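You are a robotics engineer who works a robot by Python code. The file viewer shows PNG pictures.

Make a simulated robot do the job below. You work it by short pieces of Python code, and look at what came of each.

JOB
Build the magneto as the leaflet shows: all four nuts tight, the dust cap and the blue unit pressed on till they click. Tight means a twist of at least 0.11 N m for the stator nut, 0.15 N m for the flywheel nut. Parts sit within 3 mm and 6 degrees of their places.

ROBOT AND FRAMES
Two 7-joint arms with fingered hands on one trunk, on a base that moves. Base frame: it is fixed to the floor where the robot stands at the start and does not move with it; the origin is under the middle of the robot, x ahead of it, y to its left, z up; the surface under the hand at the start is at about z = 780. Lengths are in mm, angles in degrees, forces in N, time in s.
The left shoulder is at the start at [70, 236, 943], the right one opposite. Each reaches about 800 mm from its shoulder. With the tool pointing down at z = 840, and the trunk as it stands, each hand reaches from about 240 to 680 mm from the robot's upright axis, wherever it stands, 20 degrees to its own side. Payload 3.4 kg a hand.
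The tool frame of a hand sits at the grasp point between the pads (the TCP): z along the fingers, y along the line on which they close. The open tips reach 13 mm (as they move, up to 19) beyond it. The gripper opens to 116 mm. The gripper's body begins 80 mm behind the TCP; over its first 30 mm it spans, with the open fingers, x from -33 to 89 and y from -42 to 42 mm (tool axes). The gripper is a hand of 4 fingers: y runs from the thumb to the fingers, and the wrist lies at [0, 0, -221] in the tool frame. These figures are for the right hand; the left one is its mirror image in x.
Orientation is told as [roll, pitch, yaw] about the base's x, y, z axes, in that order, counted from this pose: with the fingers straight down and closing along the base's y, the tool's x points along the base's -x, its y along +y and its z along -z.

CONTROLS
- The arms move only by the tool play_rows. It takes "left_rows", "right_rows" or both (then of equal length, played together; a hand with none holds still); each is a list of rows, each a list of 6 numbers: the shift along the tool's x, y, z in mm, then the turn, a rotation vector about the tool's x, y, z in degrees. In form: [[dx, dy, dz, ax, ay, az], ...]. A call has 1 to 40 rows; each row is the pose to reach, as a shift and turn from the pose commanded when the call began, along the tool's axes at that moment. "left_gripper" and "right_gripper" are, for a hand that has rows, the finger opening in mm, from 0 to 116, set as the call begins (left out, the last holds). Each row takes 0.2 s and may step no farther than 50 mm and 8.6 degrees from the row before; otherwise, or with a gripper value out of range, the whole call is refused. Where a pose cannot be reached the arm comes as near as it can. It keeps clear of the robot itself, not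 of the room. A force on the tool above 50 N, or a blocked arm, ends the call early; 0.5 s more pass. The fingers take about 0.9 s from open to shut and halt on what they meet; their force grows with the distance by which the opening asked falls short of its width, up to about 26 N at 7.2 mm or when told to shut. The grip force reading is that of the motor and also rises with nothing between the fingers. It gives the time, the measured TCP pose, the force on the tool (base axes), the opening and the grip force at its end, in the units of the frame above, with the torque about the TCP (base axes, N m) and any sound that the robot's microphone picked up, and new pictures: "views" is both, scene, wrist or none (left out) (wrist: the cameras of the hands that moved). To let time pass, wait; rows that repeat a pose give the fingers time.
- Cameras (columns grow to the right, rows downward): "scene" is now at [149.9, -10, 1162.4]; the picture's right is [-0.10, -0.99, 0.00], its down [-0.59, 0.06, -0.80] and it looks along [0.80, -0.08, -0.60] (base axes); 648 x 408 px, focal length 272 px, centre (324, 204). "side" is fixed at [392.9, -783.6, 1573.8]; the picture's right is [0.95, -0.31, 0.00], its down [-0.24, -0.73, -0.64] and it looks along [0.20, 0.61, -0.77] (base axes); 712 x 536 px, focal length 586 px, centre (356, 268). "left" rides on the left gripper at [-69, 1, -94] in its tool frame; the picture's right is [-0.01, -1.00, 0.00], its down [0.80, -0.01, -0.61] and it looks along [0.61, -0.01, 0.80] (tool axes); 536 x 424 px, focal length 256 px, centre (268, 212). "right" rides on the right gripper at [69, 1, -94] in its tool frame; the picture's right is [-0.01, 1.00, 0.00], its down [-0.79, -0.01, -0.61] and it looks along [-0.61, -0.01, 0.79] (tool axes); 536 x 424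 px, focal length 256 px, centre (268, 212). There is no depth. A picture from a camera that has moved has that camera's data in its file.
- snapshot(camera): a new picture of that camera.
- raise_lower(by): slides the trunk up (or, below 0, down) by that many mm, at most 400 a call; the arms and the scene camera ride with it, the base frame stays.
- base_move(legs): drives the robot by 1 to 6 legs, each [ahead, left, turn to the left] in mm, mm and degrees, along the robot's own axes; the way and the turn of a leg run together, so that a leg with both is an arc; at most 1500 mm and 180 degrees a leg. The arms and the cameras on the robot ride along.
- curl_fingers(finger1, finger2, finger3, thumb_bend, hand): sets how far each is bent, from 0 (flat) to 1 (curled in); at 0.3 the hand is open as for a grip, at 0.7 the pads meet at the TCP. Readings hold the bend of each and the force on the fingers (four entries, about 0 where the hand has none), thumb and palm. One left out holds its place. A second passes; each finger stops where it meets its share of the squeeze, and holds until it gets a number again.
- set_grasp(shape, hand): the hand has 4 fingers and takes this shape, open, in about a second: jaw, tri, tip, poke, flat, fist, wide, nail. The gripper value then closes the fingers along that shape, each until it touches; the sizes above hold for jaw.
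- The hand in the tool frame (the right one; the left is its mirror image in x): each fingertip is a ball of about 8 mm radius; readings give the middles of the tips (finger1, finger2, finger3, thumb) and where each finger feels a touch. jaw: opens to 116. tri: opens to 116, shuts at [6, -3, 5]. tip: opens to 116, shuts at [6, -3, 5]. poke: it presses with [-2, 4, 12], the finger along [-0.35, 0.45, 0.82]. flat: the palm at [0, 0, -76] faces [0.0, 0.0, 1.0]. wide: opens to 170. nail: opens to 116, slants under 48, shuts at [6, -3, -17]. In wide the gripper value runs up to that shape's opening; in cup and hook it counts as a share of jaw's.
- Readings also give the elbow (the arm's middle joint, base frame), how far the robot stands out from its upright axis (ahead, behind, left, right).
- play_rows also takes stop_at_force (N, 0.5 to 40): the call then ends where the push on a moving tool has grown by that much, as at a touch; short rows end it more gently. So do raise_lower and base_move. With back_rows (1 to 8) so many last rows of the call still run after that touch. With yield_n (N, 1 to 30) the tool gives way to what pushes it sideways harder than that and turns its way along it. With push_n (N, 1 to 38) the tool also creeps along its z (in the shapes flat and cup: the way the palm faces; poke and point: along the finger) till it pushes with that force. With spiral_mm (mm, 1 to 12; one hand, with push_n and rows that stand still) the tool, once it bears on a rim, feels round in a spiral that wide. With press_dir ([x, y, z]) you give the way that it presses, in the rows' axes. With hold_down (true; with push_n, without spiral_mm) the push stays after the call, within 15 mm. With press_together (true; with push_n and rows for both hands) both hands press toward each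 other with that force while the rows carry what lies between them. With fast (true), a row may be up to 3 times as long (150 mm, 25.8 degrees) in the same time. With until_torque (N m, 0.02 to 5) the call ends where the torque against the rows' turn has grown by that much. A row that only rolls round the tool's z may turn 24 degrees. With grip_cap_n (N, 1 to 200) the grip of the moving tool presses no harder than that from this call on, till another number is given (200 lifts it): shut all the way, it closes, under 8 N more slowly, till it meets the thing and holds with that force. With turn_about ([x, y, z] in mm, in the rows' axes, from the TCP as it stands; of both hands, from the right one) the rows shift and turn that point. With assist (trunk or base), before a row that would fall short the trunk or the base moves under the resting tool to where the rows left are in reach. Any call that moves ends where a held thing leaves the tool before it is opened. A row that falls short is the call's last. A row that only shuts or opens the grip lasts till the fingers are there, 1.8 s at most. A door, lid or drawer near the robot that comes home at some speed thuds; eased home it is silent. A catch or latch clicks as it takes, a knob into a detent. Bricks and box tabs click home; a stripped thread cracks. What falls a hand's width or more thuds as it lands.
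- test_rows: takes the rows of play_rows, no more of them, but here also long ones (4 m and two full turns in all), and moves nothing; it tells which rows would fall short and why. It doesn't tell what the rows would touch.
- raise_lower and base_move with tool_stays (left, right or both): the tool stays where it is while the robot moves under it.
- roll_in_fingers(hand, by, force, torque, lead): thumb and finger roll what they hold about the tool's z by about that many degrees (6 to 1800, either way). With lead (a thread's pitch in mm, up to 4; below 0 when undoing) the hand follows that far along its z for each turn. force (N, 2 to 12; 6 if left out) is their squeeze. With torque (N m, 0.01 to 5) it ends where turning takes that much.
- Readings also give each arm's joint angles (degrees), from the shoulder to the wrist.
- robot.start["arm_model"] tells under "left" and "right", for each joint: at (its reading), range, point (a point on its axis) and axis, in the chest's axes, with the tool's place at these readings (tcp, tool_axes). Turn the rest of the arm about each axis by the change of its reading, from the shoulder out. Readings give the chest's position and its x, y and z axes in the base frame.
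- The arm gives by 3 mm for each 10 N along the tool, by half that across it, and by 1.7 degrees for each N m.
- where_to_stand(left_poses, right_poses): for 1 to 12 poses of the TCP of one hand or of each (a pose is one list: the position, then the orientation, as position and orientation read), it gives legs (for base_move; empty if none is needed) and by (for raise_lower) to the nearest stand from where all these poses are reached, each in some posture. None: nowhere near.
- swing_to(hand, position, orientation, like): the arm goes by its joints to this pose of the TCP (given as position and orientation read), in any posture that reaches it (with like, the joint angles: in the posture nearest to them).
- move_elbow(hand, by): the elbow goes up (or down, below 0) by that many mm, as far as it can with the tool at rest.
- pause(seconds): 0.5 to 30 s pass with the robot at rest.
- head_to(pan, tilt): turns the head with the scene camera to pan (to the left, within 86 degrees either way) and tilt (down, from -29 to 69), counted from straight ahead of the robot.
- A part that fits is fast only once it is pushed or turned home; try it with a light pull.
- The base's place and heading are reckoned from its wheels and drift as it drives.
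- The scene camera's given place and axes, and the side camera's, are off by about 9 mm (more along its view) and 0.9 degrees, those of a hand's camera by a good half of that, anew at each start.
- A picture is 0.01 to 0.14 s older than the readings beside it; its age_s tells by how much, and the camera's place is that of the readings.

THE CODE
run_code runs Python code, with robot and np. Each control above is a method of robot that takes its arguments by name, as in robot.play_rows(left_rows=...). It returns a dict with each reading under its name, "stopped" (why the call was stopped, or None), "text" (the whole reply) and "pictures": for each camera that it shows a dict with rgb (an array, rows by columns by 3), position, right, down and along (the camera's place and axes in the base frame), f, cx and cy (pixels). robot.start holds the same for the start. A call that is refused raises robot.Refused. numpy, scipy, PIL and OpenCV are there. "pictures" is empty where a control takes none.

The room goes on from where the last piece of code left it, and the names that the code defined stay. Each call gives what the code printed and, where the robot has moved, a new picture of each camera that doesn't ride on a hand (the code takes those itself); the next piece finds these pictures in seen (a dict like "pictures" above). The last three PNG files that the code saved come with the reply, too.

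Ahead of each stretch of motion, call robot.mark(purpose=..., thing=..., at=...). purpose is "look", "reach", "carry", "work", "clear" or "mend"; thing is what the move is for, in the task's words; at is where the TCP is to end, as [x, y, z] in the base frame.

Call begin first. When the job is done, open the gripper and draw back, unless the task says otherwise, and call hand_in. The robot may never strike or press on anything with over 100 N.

Request:
begin()

```text
The code runs in /workdir/runs/start0.
clock: 0.0
left_position: [473.3, 208.4, 1065.5]
left_orientation: [0.0, 0.0, -0.1]
left_ft_force: [1.1, -0.2, -0.6]
left_moment: [0.01, 0.01, -0.02]
left_finger_gap: 115.8
left_grasp_force: 0.0
left_shape: jaw
left_bend: [0.3, 0.3, 0.3, 0.3]
left_finger forces: [0.1, 0.1, 0.1, 0.0, 0.0, 0.0]
left_fingertips: [[-18.4, 66.1, 5.0], [18.8, 65.4, 4.8], [19.4, -66.1, 5.0], [-18.9, -66.0, 5.3]]
left_joint angles: [143.3, 26.1, -114.4, 59.7, -49.7, 115.2, -57.6]
left_elbow: [233.3, 330.7, 1140.2]
right_position: [411.7, -221.1, 1050.8]
right_orientation: [0.0, 0.1, 0.1]
right_ft_force: [0.1, 0.2, -0.6]
right_moment: [0.0, 0.0, 0.02]
right_finger_gap: 115.9
right_grasp_force: 0.0
right_shape: jaw
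right_bend: [0.3, 0.3, 0.3, 0.3]
right_finger forces: [0.0, 0.0, 0.1, 0.0, 0.0, 0.0]
right_fingertips: [[19.3, 66.3, 5.4], [-19.5, 66.5, 4.8], [-19.0, -65.9, 5.1], [19.4, -66.3, 4.7]]
right_joint angles: [146.4, 40.2, -107.8, 82.2, -49.9, 115.2, 134.3]
right_elbow: [202.9, -392.9, 1127.1]
trunk travel left (down, up): [-450.0, 490.0]
robot x, y, heading: [0.1, 1.8, -0.3]
stands out: [569.0, 263.0, 407.0, 465.0]
chest position: [2.3, -0.0, 943.3]
chest axes: [[1.0, 0.0, -0.0025], [0.0, 1.0, 0.0002], [0.0025, -0.0002, 1.0]]
head pan, tilt: [-5.8, 36.5]
at 0 s; pictures: scene, side
```

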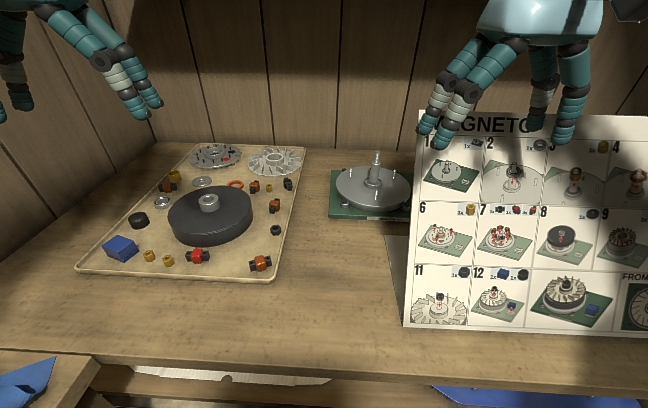

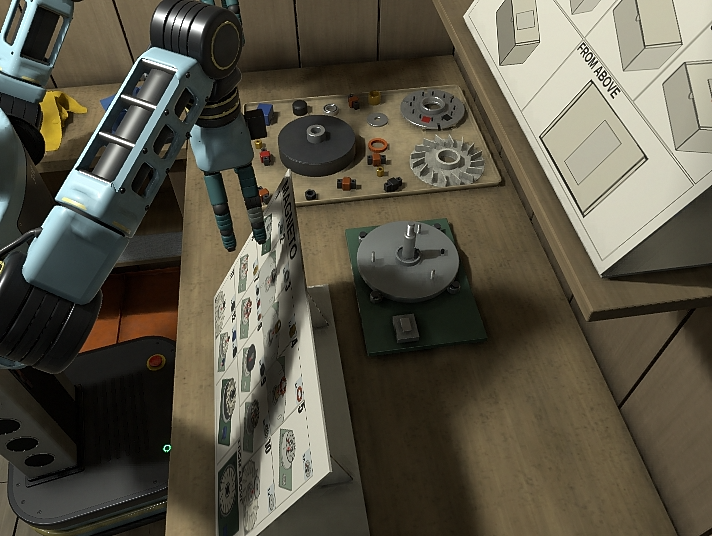

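```python
import numpy as np, cv2, os
from PIL import Image
print(os.getcwd())
print(robot.start.keys())
print(robot.start['pictures'].keys())
def save(pic,name,scale=2,crop=None):
    im=pic['rgb'] if isinstance(pic,dict) else pic
    if crop: im=im[crop[1]:crop[3],crop[0]:crop[2]]
    im=cv2.resize(np.ascontiguousarray(im),None,fx=scale,fy=scale,interpolation=cv2.INTER_CUBIC)
    Image.fromarray(im).save(name)
for k,p in robot.start['pictures'].items():
    print(k,{a:b for a,b in p.items() if a!='rgb'})
r=robot.snapshot(camera='right'); print(r['text']); pr=r['pictures']['right']
l=robot.snapshot(camera='left'); pl=l['pictures']['left']
save(pr,'r.png');save(pl,'l.png')
save(robot.start['pictures']['scene'],'s.png',4,(400,100,648,340))
print(robot.start['arm_model'])
```

```text
/workdir/runs/start0
dict_keys(['stopped', 'text', 'clock', 'left_position', 'left_orientation', 'left_ft_force', 'left_moment', 'left_finger_gap', 'left_grasp_force', 'left_shape', 'left_bend', 'left_finger forces', 'left_fingertips', 'left_joint angles', 'left_elbow', 'right_position', 'right_orientation', 'right_ft_force', 'right_moment', 'right_finger_gap', 'right_grasp_force', 'right_shape', 'right_bend', 'right_finger forces', 'right_fingertips', 'right_joint angles', 'right_elbow', 'trunk travel left (down, up)', 'robot x, y, heading', 'stands out', 'chest position', 'chest axes', 'head pan, tilt', 'pictures', 'arm_model'])
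dict_keys(['scene', 'right', 'left', 'side'])
scene {'position': array([ 149.9,  -10. , 1162.4]), 'right': array([-1.007e-01, -9.949e-01,  1.000e-04]), 'down': array([-0.5937,  0.06  , -0.8025]), 'along': array([ 0.7984, -0.0809, -0.5967]), 'f': 271.5, 'cx': 324.0, 'cy': 204.0, 'age_s': 0.04}
right {'position': array([ 343.6, -221.1, 1145.1]), 'right': array([0.0066, 1.    , 0.0011]), 'down': array([ 0.7958, -0.006 ,  0.6057]), 'along': array([ 0.6057, -0.0031, -0.7958]), 'f': 255.6, 'cx': 268.0, 'cy': 212.0, 'age_s': 0.033}
left {'position': array([ 542.8,  208.5, 1160.7]), 'right': array([ 8.8e-03, -1.0e+00,  5.0e-04]), 'down': array([-0.7942, -0.0066,  0.6076]), 'along': array([-0.6076, -0.0058, -0.7942]), 'f': 255.6, 'cx': 268.0, 'cy': 212.0, 'age_s': 0.021}
side {'position': array([ 392.9, -783.6, 1573.8]), 'right': array([ 0.9492, -0.3147,  0.    ]), 'down': array([-0.2424, -0.731 , -0.6378]), 'along': array([ 0.2007,  0.6054, -0.7702]), 'f': 586.4, 'cx': 356.0, 'cy': 268.0, 'age_s': 0.104}
taken
{'left': {'at': [143.29, 26.05, -114.43, 59.74, -49.74, 115.16, -57.57], 'range': [[-66.0, 170.0], [-23.0, 147.0], [-147.0, 147.0], [2.0, 144.0], [-164.0, 164.0], [-115.0, 115.0], [-172.0, 172.0]], 'point': [[67.6, 169.4, 0.2], [67.6, 236.3, 0.2], [111.5, 272.3, 59.4], [230.3, 333.0, 199.7], [309.4, 308.6, 258.1], [466.7, 208.5, 346.5], [467.0, 208.5, 291.5]], 'axis': [[0.0, -1.0, 0.0002], [-0.8032, 0.0001, 0.5957], [-0.5352, -0.4394, -0.7215], [0.623, 0.3714, -0.6884], [-0.7624, 0.485, -0.4284], [0.536, 0.8442, 0.0019], [-0.004, 0.0003, 1.0]], 'slides': [False, False, False, False, False, False, False], 'tcp': [467.6, 208.4, 125.1], 'tool_axes': [[-1.0, -0.0003, -0.004], [-0.0003, 1.0, -0.0003], [0.004, -0.0003, -1.0]]}, 'right': {'at': [146.41, 40.25, -107.79, 82.21, -49.94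, 115.21, 134.29], 'range': [[-66.0, 170.0], [-23.0, 147.0], [-147.0, 147.0], [2.0, 144.0], [-164.0, 164.0], [-115.0, 115.0], [-172.0, 172.0]], 'point': [[67.6, -169.0, 0.3], [67.6, -235.9, 0.3], [102.1, -288.9, 52.6], [199.7, -391.7, 184.4], [272.0, -351.5, 242.7], [405.3, -220.9, 331.0], [405.5, -221.0, 276.0]], 'axis': [[0.0, -1.0, 0.0002], [0.8344, -0.0001, -0.5512], [0.4207, -0.646, 0.637], [-0.6857, 0.2333, 0.6895], [0.6455, 0.6326, 0.4279], [-0.6987, 0.7154, -0.0036], [0.0041, -0.001, -1.0]], 'slides': [False, False, False, False, False, False, False], 'tcp': [406.2, -221.2, 109.6], 'tool_axes': [[-1.0, -0.0006, -0.0041], [-0.0006, 1.0, -0.001], [0.0041, -0.001, -1.0]]}}
at 0 s; pictures: r.png, l.png, s.png
```

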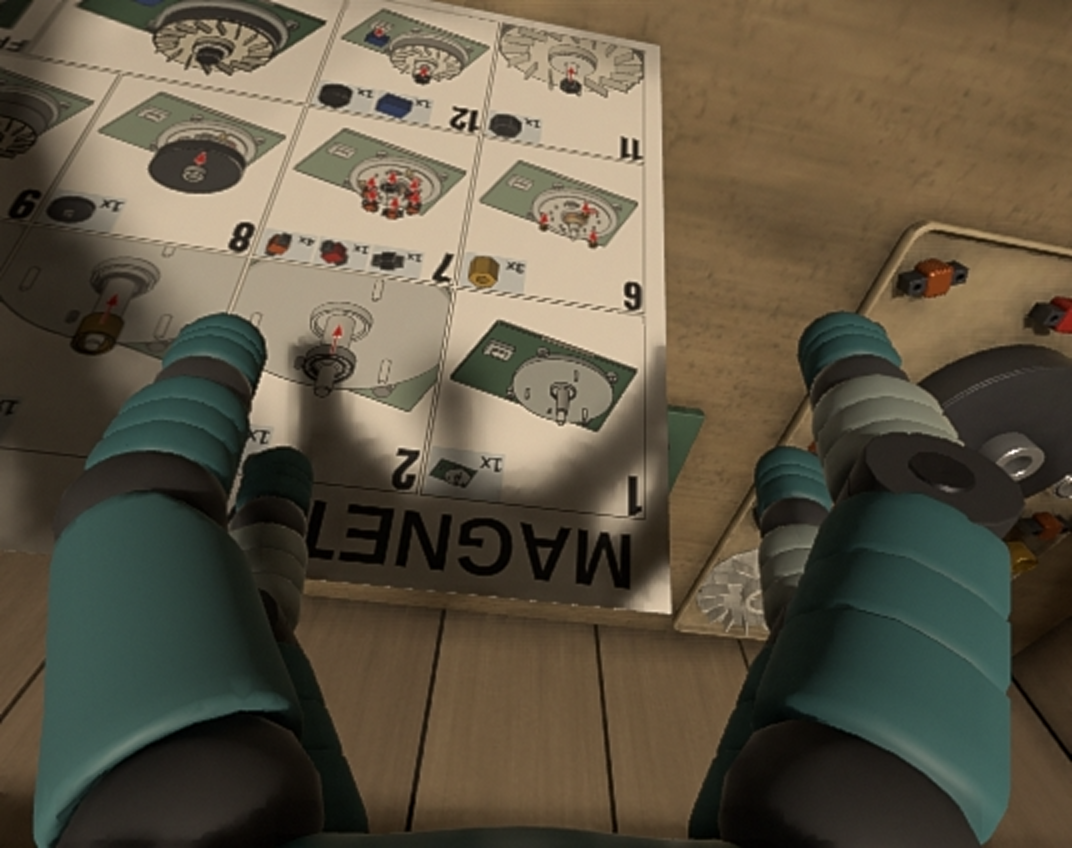

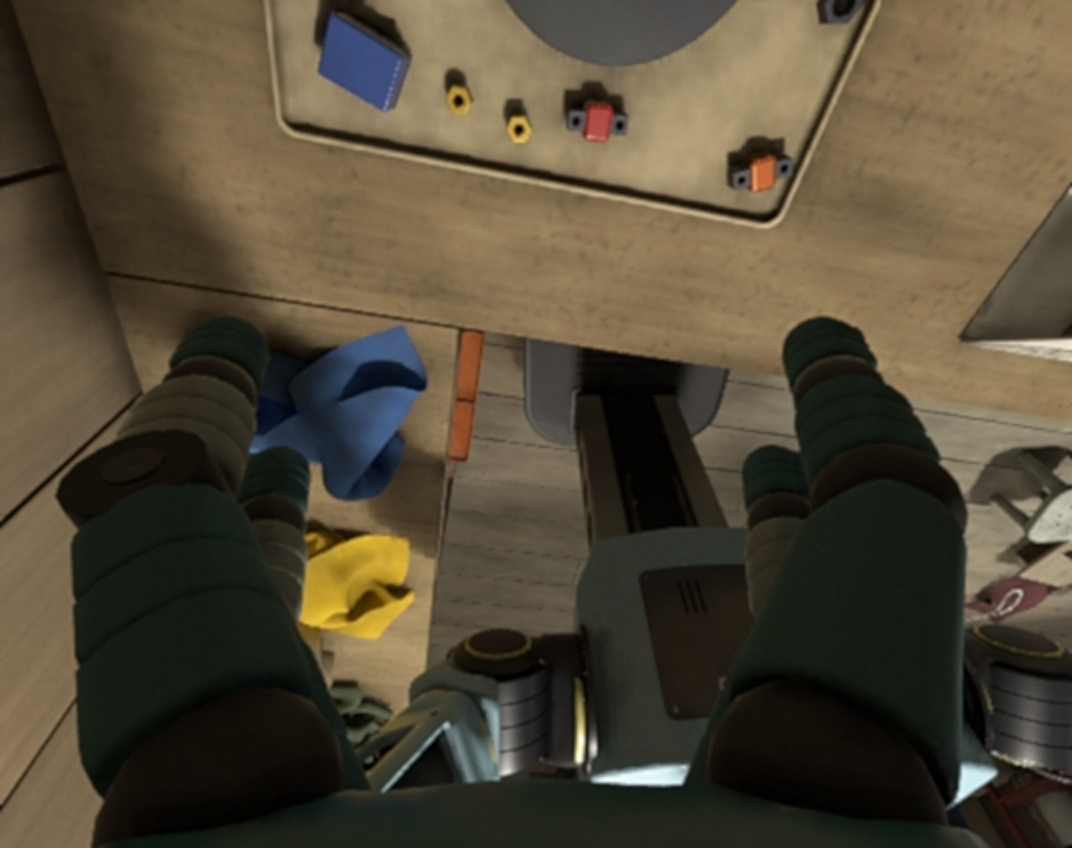

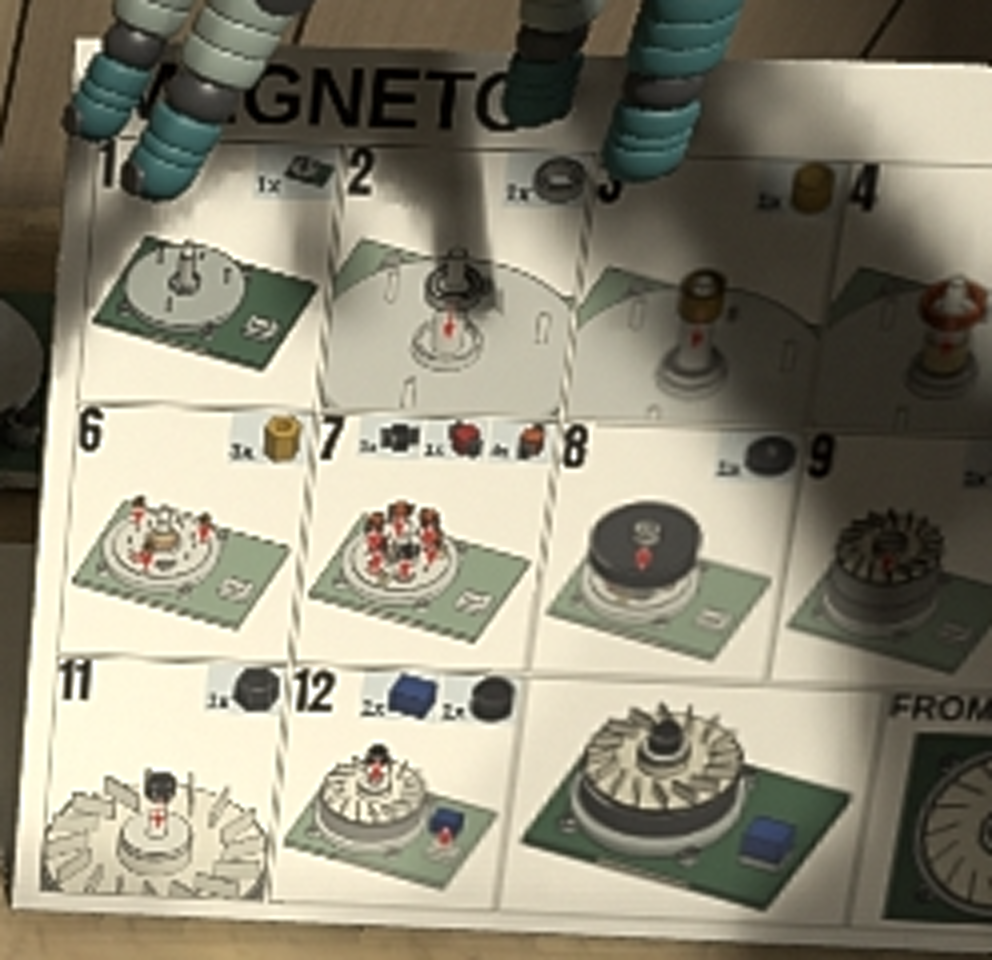

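```python
P0=robot.start['pictures']
save(P0['scene'],'s.png',5,(65,130,315,295))
save(P0['side'],'t.png',4,(235,75,510,215))
robot.mark(purpose='look',thing='leaflet',at=[411.7,-221.1,1050.8])
r=robot.head_to(pan=-38,tilt=36)
print(r['text'])
L1=r['pictures']['scene']
save(L1,'u.png',3,(130,60,560,330))
```

```text
clock: 1.4
left_position: [473.6, 208.3, 1065.0]
left_orientation: [0.0, 0.0, -0.1]
left_ft_force: [0.5, 0.4, 0.1]
left_moment: [-0.02, -0.02, 0.0]
left_finger_gap: 115.8
left_grasp_force: 0.1
left_shape: jaw
left_bend: [0.3, 0.3, 0.3, 0.3]
left_finger forces: [0.0, 0.1, 0.0, 0.0, 0.0, 0.0]
left_fingertips: [[-18.4, 66.1, 5.0], [18.8, 65.4, 4.8], [19.4, -66.1, 5.0], [-18.9, -66.0, 5.3]]
left_joint angles: [143.2, 26.0, -114.4, 59.7, -49.7, 115.2, -57.6]
left_elbow: [231.3, 331.4, 1141.5]
right_position: [411.9, -221.1, 1051.0]
right_orientation: [0.0, 0.1, 0.1]
right_ft_force: [-0.1, -0.7, 0.2]
right_moment: [-0.03, 0.01, 0.03]
right_finger_gap: 115.9
right_grasp_force: 0.0
right_shape: jaw
right_bend: [0.3, 0.3, 0.3, 0.3]
right_finger forces: [0.1, 0.0, 0.1, 0.1, 0.1, 0.0]
right_fingertips: [[19.3, 66.3, 5.4], [-19.5, 66.5, 4.8], [-19.0, -65.9, 5.1], [19.4, -66.3, 4.7]]
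right_joint angles: [146.4, 40.2, -107.8, 82.1, -49.9, 115.3, 134.2]
right_elbow: [202.9, -392.9, 1127.1]
trunk travel left (down, up): [-450.0, 490.0]
robot x, y, heading: [0.1, 1.8, -0.3]
stands out: [569.0, 263.0, 407.0, 465.0]
chest position: [2.3, -0.0, 943.3]
chest axes: [[1.0, 0.0, -0.0025], [0.0, 1.0, 0.0002], [0.0025, -0.0002, 1.0]]
head pan, tilt: [-38.0, 36.0]
at 1 s; pictures: scene, side, s.png, t.png, u.png
```

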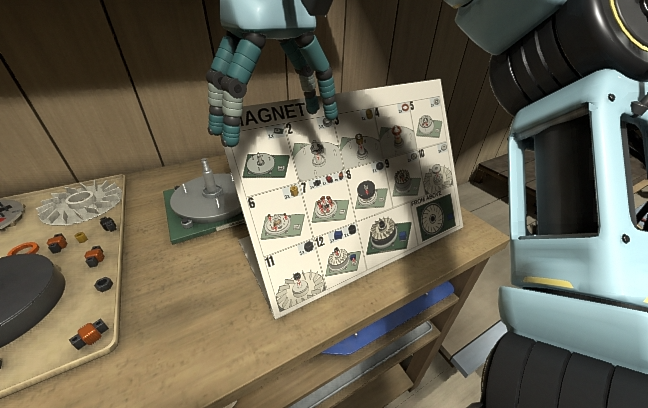

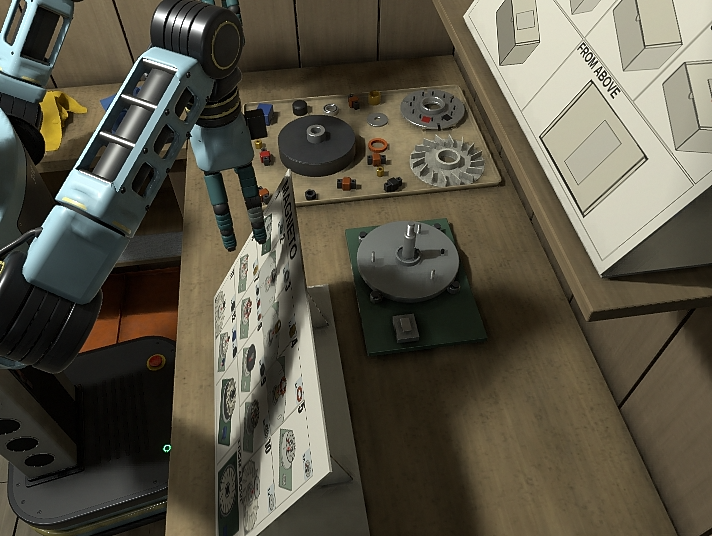

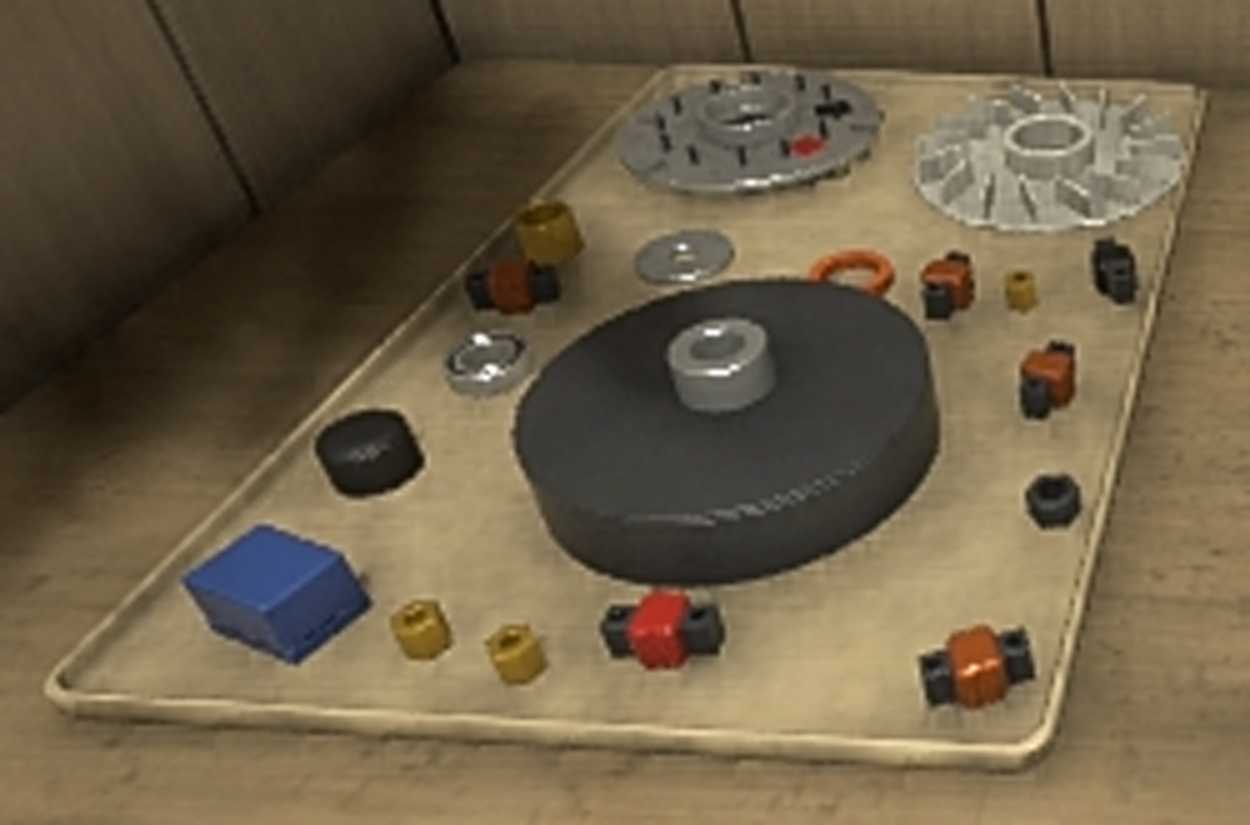

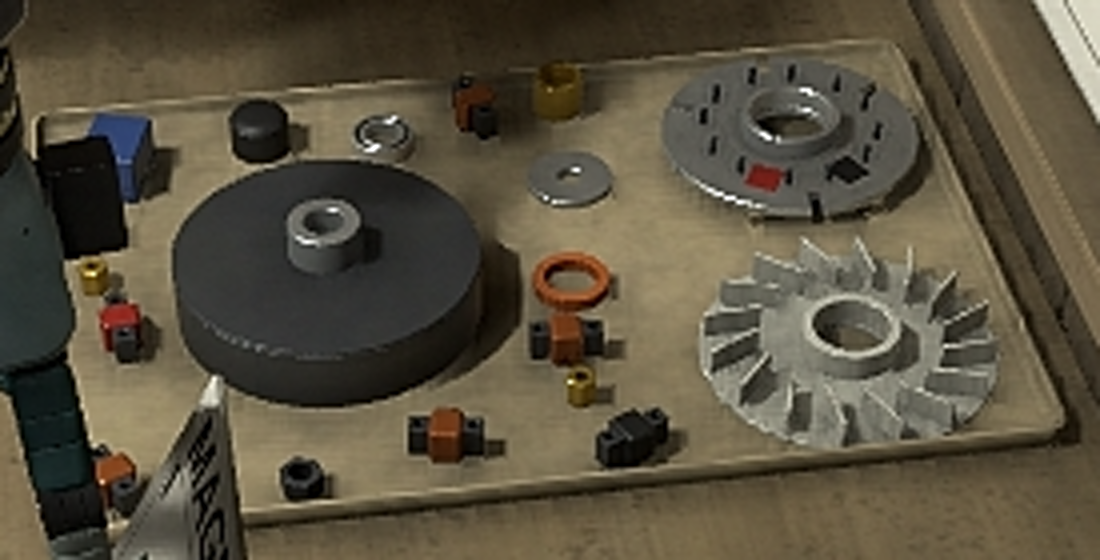

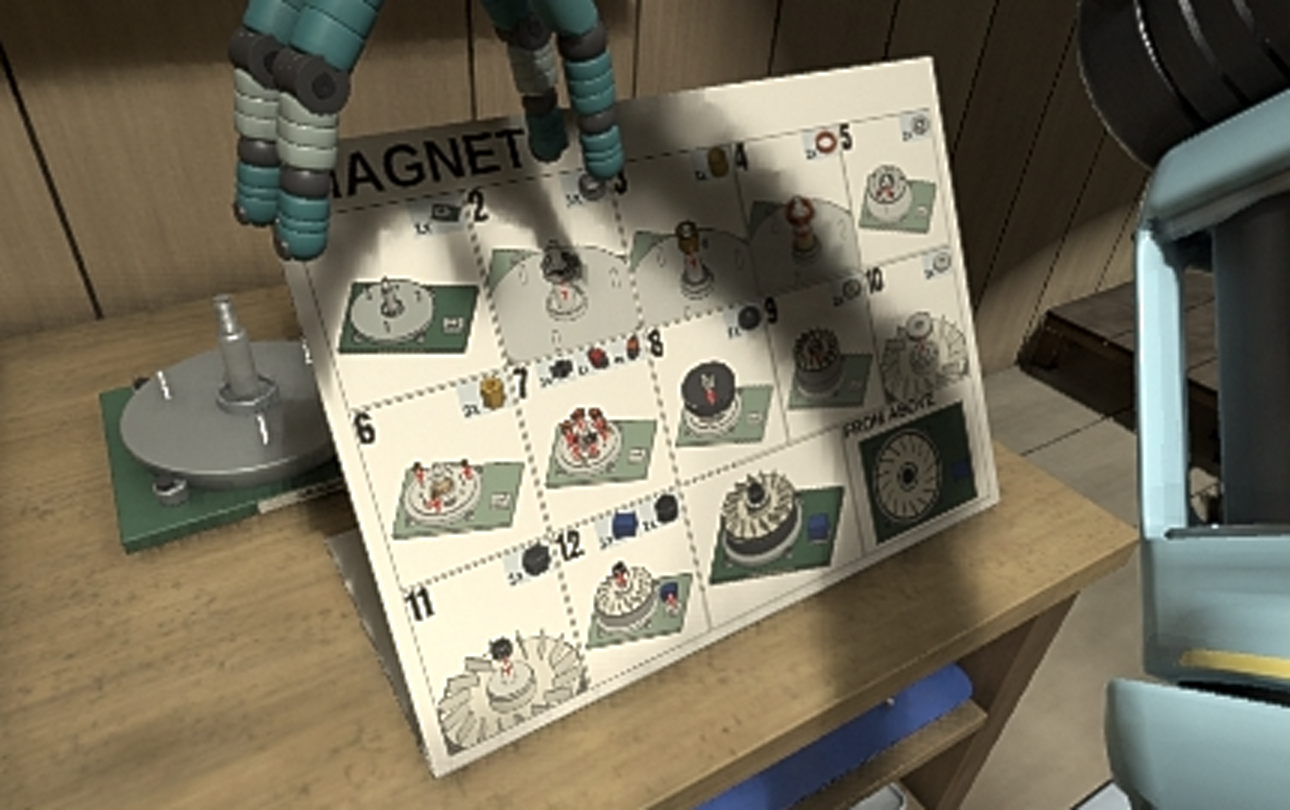

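```python
from scipy.spatial.transform import Rotation as Rot
np.set_printoptions(precision=1,suppress=True,linewidth=160)
def ray(p,u,v):
    d=p['along']+p['right']*(u-p['cx'])/p['f']+p['down']*(v-p['cy'])/p['f']
    return d/np.linalg.norm(d)
def onz(p,u,v,z):
    d=ray(p,u,v);o=np.array(p['position'],float);return o+d*(z-o[2])/d[2]
def proj(p,X):
    X=np.asarray(X,float)-p['position'];z=X@p['along']
    return np.stack([p['cx']+p['f']*(X@p['right'])/z,p['cy']+p['f']*(X@p['down'])/z],-1)
def tri(obs):
    A=np.zeros((3,3));b=np.zeros(3)
    for p,u,v in obs:
        d=ray(p,u,v);M=np.eye(3)-np.outer(d,d);A+=M;b+=M@p['position']
    X=np.linalg.solve(A,b)
    res=[np.linalg.norm(np.cross(X-p['position'],ray(p,u,v))) for p,u,v in obs]
    return X,np.array(res)
def avg(cam,n=6):
    ps=[robot.snapshot(camera=cam)['pictures'][cam] for i in range(n)]
    p=dict(ps[-1]);p['rgb']=np.mean([q['rgb'].astype(float) for q in ps],0).round().astype(np.uint8);return p
S0=P0['scene'];D0=P0['side']
print('shaft top',tri([(S0,377.5,152),(D0,410,227),(L1,204,159)]))
print('flywheel hub',tri([(S0,209,199),(D0,316,130)]))
print('stator',tri([(S0,214.5,152),(D0,433,103.5)]))
print('fan',tri([(S0,274.5,157),(D0,448.5,156)]))
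print('washer',tri([(S0,202,181),(D0,377.5,119)]))
print('leaflet top left',tri([(S0,419,110),(D0,289,170)]))
print('leaflet top right',tri([(L1,441,79),(D0,331,473)]))
for n,(u,v) in dict(tray_fl=(75,269),tray_fr=(273,282),tray_br=(306,147),tray_bl=(198,143),lf_bl=(404,326),lf_base=(385,236),tab1=(100,357),tab2=(600,392),back1=(156,142),back2=(410,152),base_fl=(329,218),base_bl=(331,170)).items(): print(n,onz(S0,u,v,780))
for n,(u,v) in dict(b1=(345,229),b2=(447,218),b3=(488,341),b4=(367,357),lf1=(329,286),lf2=(369,535),tab=(168,500),tab2=(187,150)).items(): print(n,onz(D0,u,v,780))
D=avg('side',8);L=avg('scene',8);R_=avg('right',8)
save(D,'a.png',7,(335,205,500,365))
save(L,'b.png',7,(320,80,475,260))
save(R_,'c.png',4,(0,0,340,260))
```

```text
shaft top (array([ 685.9, -184.8,  895.9]), array([ 1.4, 10.8,  9.8]))
flywheel hub (array([626. , 177.9, 832.7]), array([4.4, 4.4]))
stator (array([912.9, 233.9, 800.7]), array([7.5, 7.5]))
fan (array([873.2,  57.9, 796.7]), array([5.9, 5.9]))
washer (array([784.8, 243.7, 780.5]), array([6.6, 6.6]))
leaflet top left (array([ 499.6, -173.7, 1045.8]), array([1.8, 1.8]))
leaflet top right (array([ 435.1, -589.9, 1048. ]), array([2.5, 2.5]))
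tray_fl [512.8 400.  780. ]
tray_fr [448.9  47.  780. ]
tray_br [980.1 -34.6 780. ]
tray_bl [1048.4  327.3  780. ]
lf_bl [ 350.4 -148.7  780. ]
lf_base [ 540.3 -174.5  780. ]
tab1 [349.3 272.1 780. ]
tab2 [ 244.5 -358.7  780. ]
back1 [1071.3  471.8  780. ]
back2 [ 909.8 -361.8  780. ]
base_fl [608.9 -67.6 780. ]
base_bl [820.5 -97.9 780. ]
b1 [610.  -63.8 780. ]
b2 [801.7 -97.3 780. ]
b3 [ 751.9 -369.2  780. ]
b4 [ 559.3 -336.3  780. ]
lf1 [ 543.2 -183.1  780. ]
lf2 [ 476.3 -584.8  780. ]
tab [ 238.  -459.8  780. ]
tab2 [363.1 259.2 780. ]
at 1 s; pictures: a.png, b.png, c.png
```

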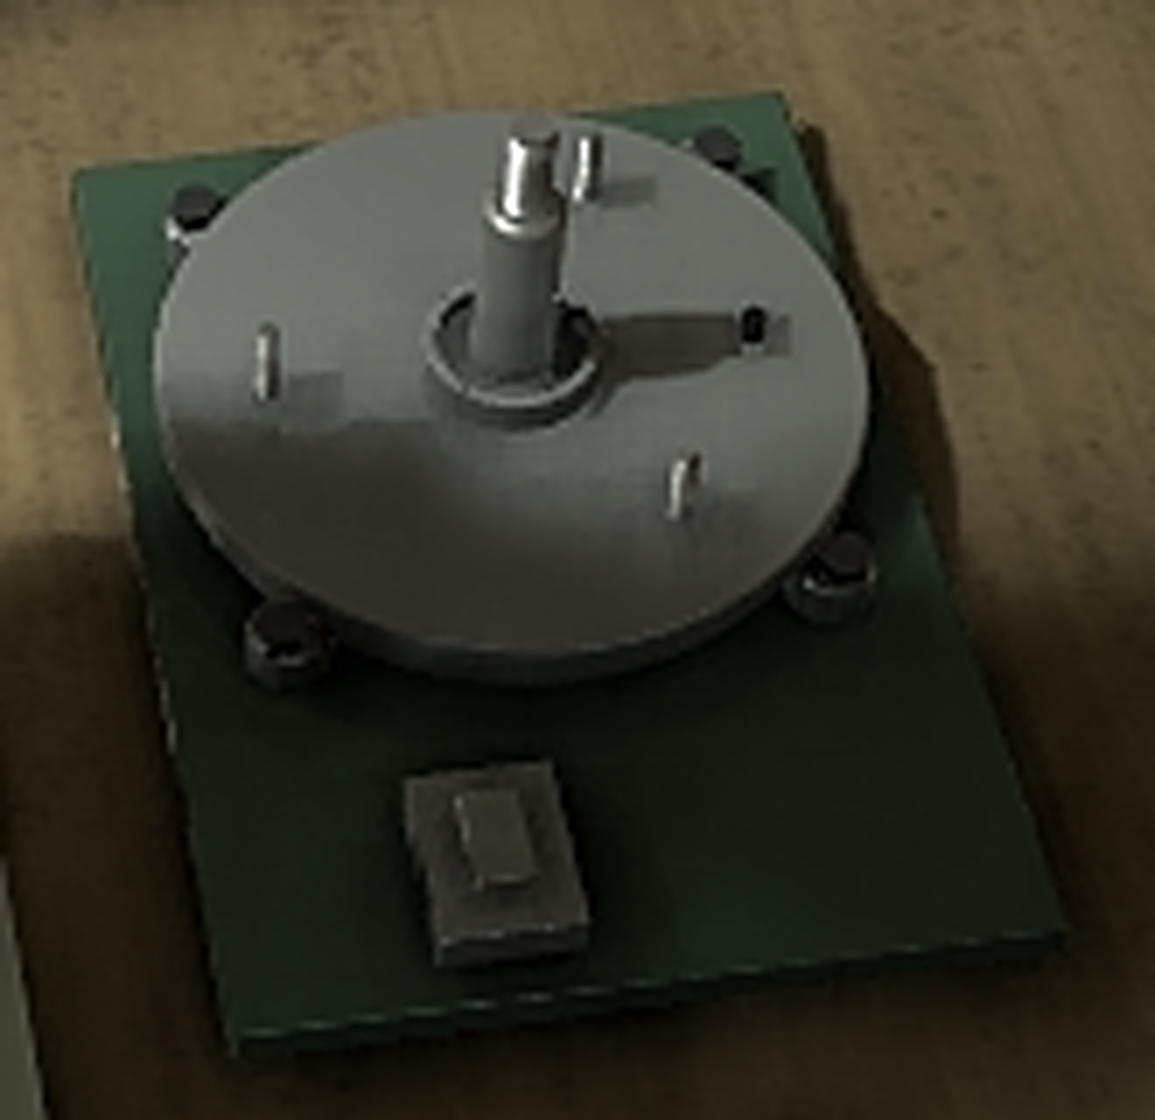

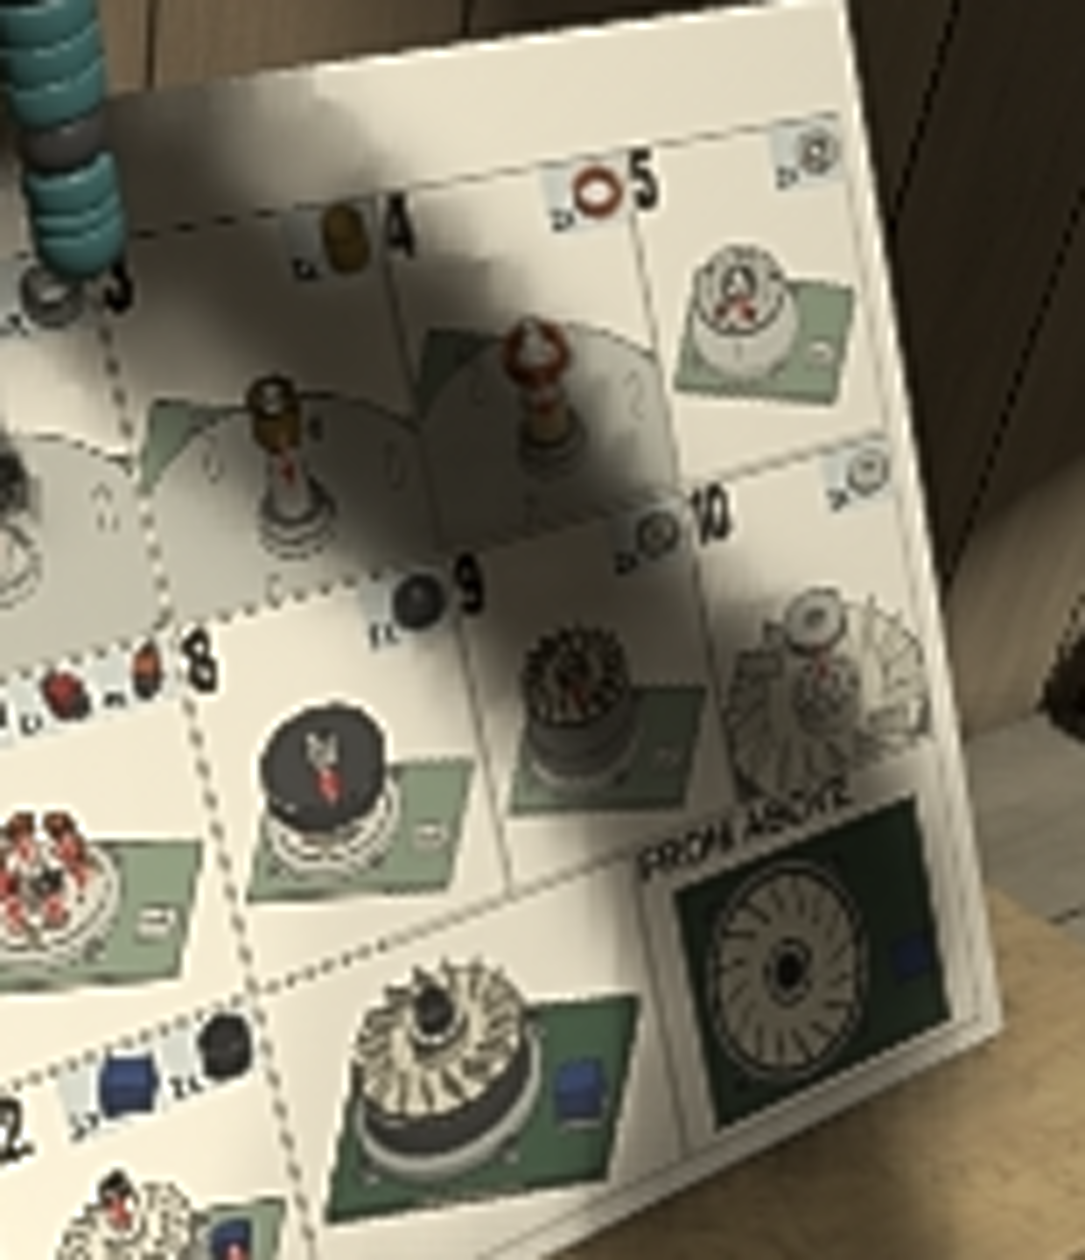

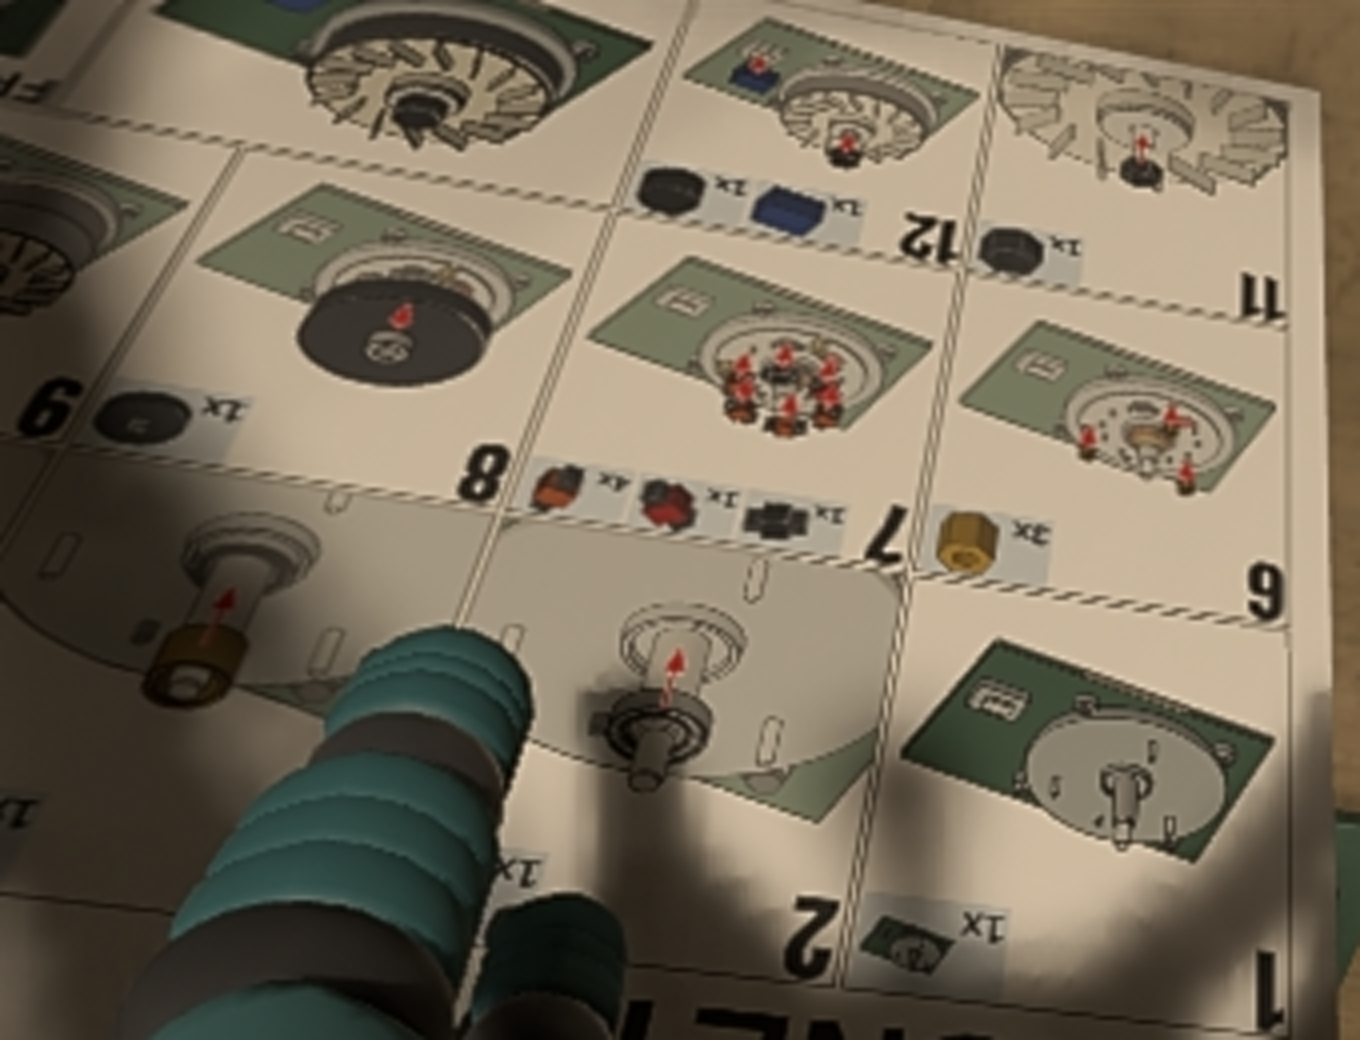

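```python
robot.mark(purpose='look',thing='room under the table',at=[411.7,-221.1,1050.8])
r=robot.head_to(pan=-8,tilt=66)
U=avg('scene',6)
print({a:b for a,b in U.items() if a!='rgb'})
g=(255*(U['rgb']/255.)**0.6).astype(np.uint8)
save(g,'a.png',2)
g=(255*(D['rgb']/255.)**0.6).astype(np.uint8)
save(g,'b.png',3,(0,100,300,536))
for name,p in dict(stator=[913,234,800],fan=[873,58,800],shaft=[686,-185,900],shaft2=[686,-185,810]).items():
    for yaw in (0,90,-90,180):
        try:
            w=robot.where_to_stand(left_poses=[p+[0,0,yaw]])
            print(name,yaw,w['text'] if w else None)
        except Exception as e: print(name,yaw,e)
```

```text
{'position': array([ 116.9,   -9.2, 1119.9]), 'right': array([-0.1, -1. ,  0. ]), 'down': array([-0.9,  0.1, -0.4]), 'along': array([ 0.4, -0.1, -0.9]), 'f': 271.5, 'cx': 324.0, 'cy': 204.0, 'age_s': 0.03}
stator 0 legs: None
by: None
stator 90 legs: None
by: None
stator -90 legs: None
by: None
stator 180 legs: None
by: None
fan 0 legs: None
by: None
fan 90 legs: None
by: None
fan -90 legs: None
by: None
fan 180 legs: None
by: None
shaft 0 legs: [[0.0, -150.0, 0.0], [0.0, 0.0, -60.0]]
by: 100.0
shaft 90 legs: [[0.0, -150.0, 0.0], [0.0, 0.0, -60.0]]
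by: 100.0
shaft -90 legs: [[0.0, -150.0, 0.0], [0.0, 0.0, -60.0]]
by: 100.0
shaft 180 legs: [[0.0, -150.0, 0.0], [0.0, 0.0, -60.0]]
by: 100.0
shaft2 0 legs: [[0.0, -150.0, 0.0], [0.0, 0.0, -60.0]]
by: 0.0
shaft2 90 legs: [[0.0, -150.0, 0.0], [0.0, 0.0, -60.0]]
by: 0.0
shaft2 -90 legs: [[0.0, -150.0, 0.0], [0.0, 0.0, -60.0]]
by: 0.0
shaft2 180 legs: [[0.0, -150.0, 0.0], [0.0, 0.0, -60.0]]
by: 0.0
at 3 s; pictures: scene, side, a.png, b.png
```

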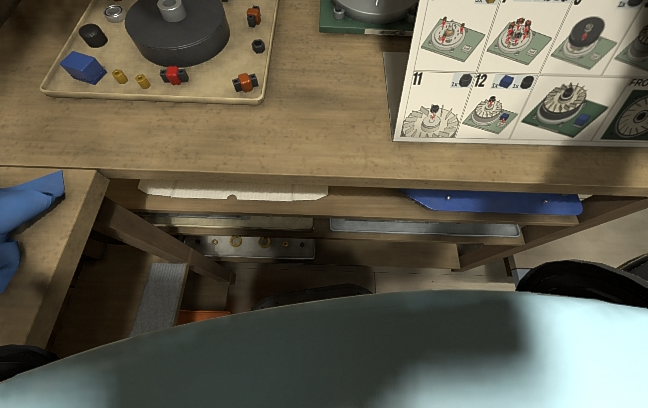

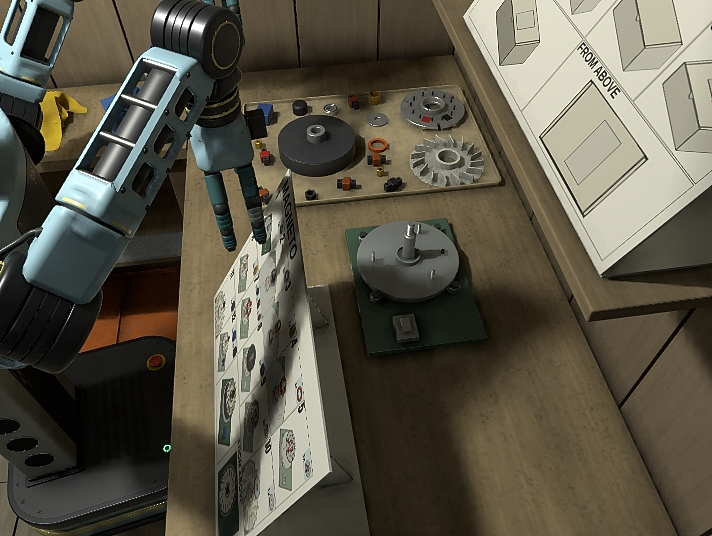

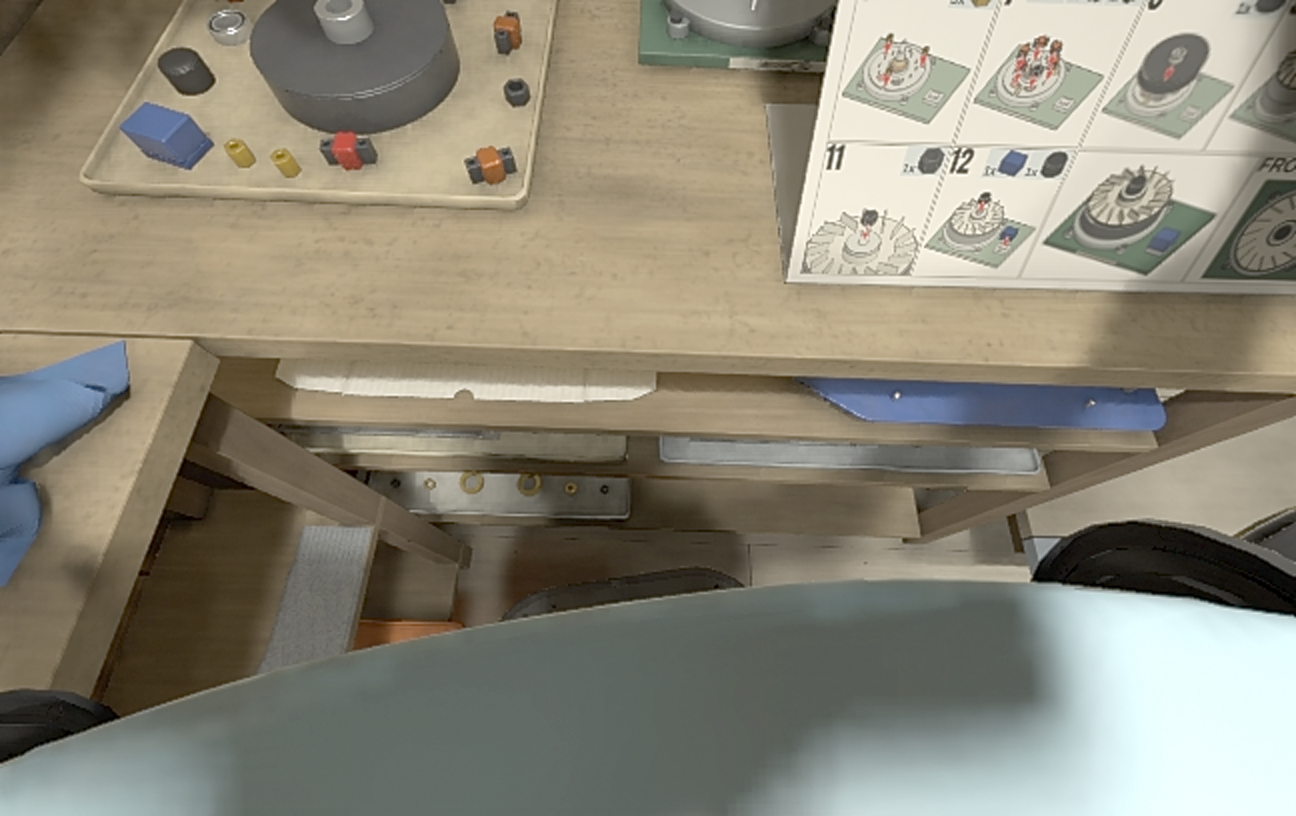

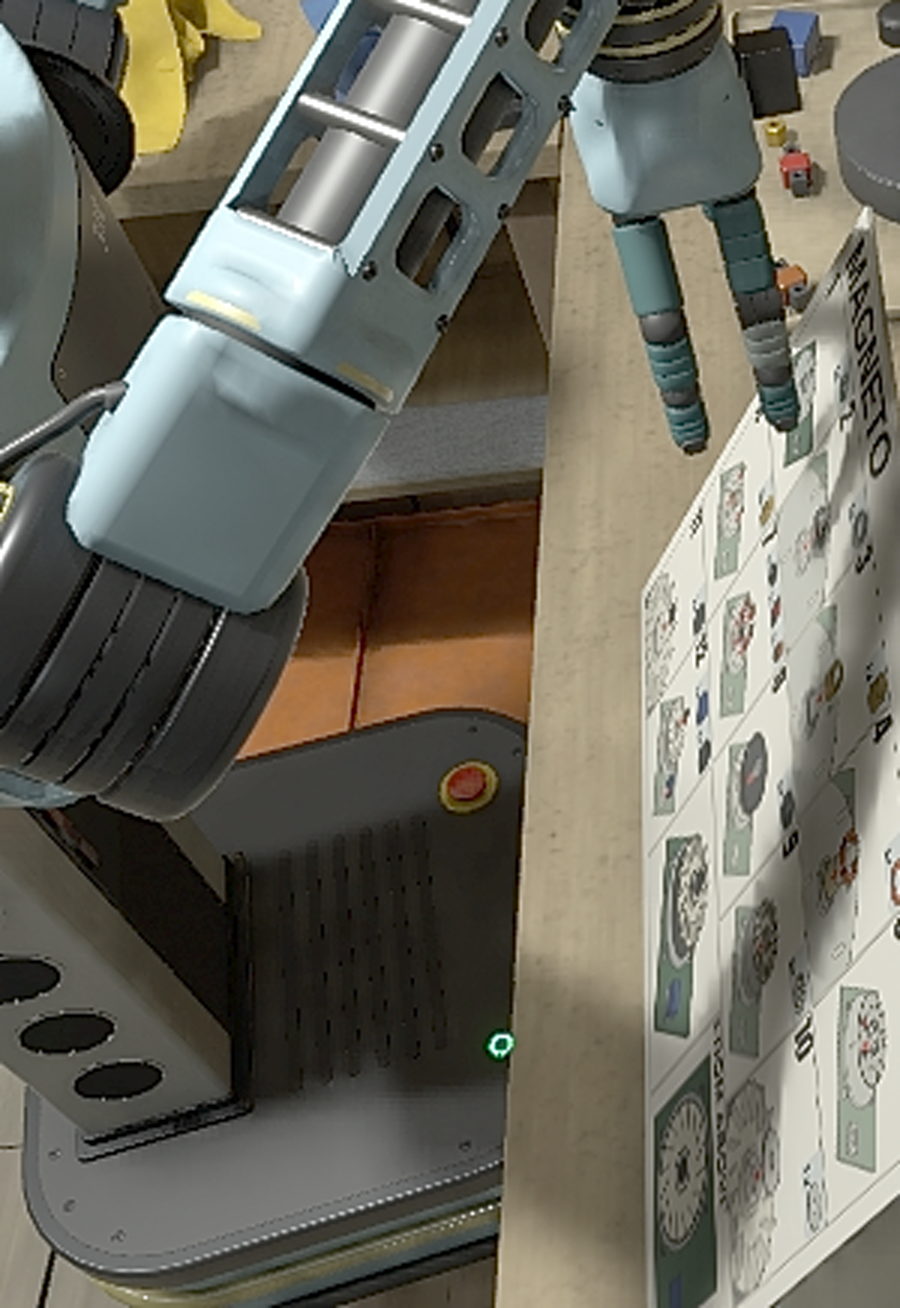

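```python
th=np.radians(-9.9);N=np.array([np.cos(th),np.sin(th),0]);T=np.array([-np.sin(th),np.cos(th),0])
def nt(X): X=np.asarray(X);return np.array([X@N,X@T,X[2]])
for n,(u,v,z) in dict(edgeL=(200,340,780),edgeR=(1296,373,780),side_c=(197,340,780),side_n=(50,690,780),rlegfoot=(905,542,0),rlegfoot2=(920,543,0),llegfoot=(465,567,0),llegfoot2=(470,548,0),orange=(460,622,200),orange0=(460,622,100)).items(): print(n,nt(onz(U,u/2,v/2,z)))
for z in (100,150,200,250): print('lowshelf',z,nt(onz(U,918/2,533/2,z)),nt(onz(U,450/2,520/2,z)),'basefront',onz(U,700/2,568/2,z),onz(U,560/2,590/2,z))
for z in (350,400,450): print('mid',z,nt(onz(U,1045/2,487/2,z)))
for z in (550,600,650): print('top',z,nt(onz(U,1155/2,447/2,z)))
for z in (150,200,250,300):
    print('base side cam',z,[onz(D0,u/3,100+v/3,z)[:2] for u,v in [(25,1150),(130,1275),(500,1160),(240,762),(450,708),(467,785)]])
print('orange',[nt(onz(pl,u/2,v/2,z)) for u,v in [(482,335),(468,460)] for z in (100,200,300)])
print('side table',[nt(onz(pl,u/2,v/2,780)) for u,v in [(459,330),(428,660),(107,273),(140,395)]])
print('base',[onz(pl,u/2,v/2,z) for u,v in [(525,350),(728,372)] for z in (150,200,250)])
print('sideleg',[nt(onz(D0,u/3,100+v/3,z)) for u,v in [(540,502),(330,522)] for z in (100,200,300)])
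save((255*(pl['rgb']/255.)**0.6).astype(np.uint8),'a.png',4,(180,140,420,340))
r=robot.snapshot(camera='scene'); print(r.keys())
```

```text
edgeL [310.3 342.5 780. ]
edgeR [ 309.8 -439.6  780. ]
side_c [310.2 344.6 780. ]
side_n [ 84.6 342.9 780. ]
rlegfoot [ 332.9 -504.8    0. ]
rlegfoot2 [ 331.9 -534.9    0. ]
llegfoot [253.7 381.1   0. ]
llegfoot2 [291.1 377.3   0. ]
orange [145.4 308.6 200. ]
orange0 [148.5 340.9 100. ]
lowshelf 100 [ 331.  -485.6  100. ] [325.7 390.9 100. ] basefront [ 236.8 -121.5  100. ] [234.  133.2 100. ]
lowshelf 150 [ 320.5 -461.2  150. ] [315.5 372.3 150. ] basefront [ 230.9 -116.   150. ] [228.2 126.2 150. ]
lowshelf 200 [ 310.  -436.9  200. ] [305.2 353.6 200. ] basefront [ 225.  -110.5  200. ] [222.5 119.3 200. ]
lowshelf 250 [ 299.5 -412.5  250. ] [295. 335. 250.] basefront [ 219.1 -105.   250. ] [216.8 112.3 250. ]
mid 350 [ 351.7 -560.   350. ]
mid 400 [ 336.5 -522.9  400. ]
mid 450 [ 321.2 -485.8  450. ]
top 550 [ 341. -546.  550.]
top 600 [ 321.3 -497.1  600. ]
top 650 [ 301.6 -448.3  650. ]
base side cam 150 [array([-246.5,  -41.4]), array([-165.4, -169.4]), array([ 115.8, -170. ]), array([-71.3, 281.8]), array([121.6, 281. ]), array([127.9, 189.7])]
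base side cam 200 [array([-224.1,  -67.5]), array([-145.8, -191. ]), array([ 125.6, -191.5]), array([-55. , 244.4]), array([131.1, 243.6]), array([137.2, 155.5])]
base side cam 250 [array([-201.6,  -93.6]), array([-126.2, -212.5]), array([ 135.3, -213.1]), array([-38.7, 207. ]), array([140.6, 206.2]), array([146.5, 121.3])]
base side cam 300 [array([-179.2, -119.6]), array([-106.6, -234.1]), array([ 145. , -234.6]), array([-22.4, 169.6]), array([150.2, 168.8]), array([155.8,  87.2])]
orange [array([-67.5, 320.7, 100. ]), array([-14.1, 318.6, 200. ]), array([ 39.3, 316.5, 300. ]), array([-456.1,  313.7,  100. ]), array([-366.1,  312.3,  200. ]), array([-276.1,  310.8,  300. ])]
side table [array([296.7, 325.7, 780. ]), array([-239.4,  322.1,  780. ]), array([296.3, 594.8, 780. ]), array([180.6, 601.7, 780. ])]
base [array([-21.8, 227.6, 150. ]), array([  6.1, 226.7, 200. ]), array([ 34. , 225.7, 250. ]), array([ -75.4, -241.1,  150. ]), array([ -44.9, -218.9,  200. ]), array([ -14.3, -196.6,  250. ])]
sideleg [array([132.7, 590. , 100. ]), array([159.1, 502.2, 200. ]), array([185.5, 414.4, 300. ]), array([-90.2, 594.8, 100. ]), array([-48.6, 506.6, 200. ]), array([ -7.1, 418.5, 300. ])]
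dict_keys(['stopped', 'text', 'taken', 'pictures'])
at 3 s; pictures: a.png
```

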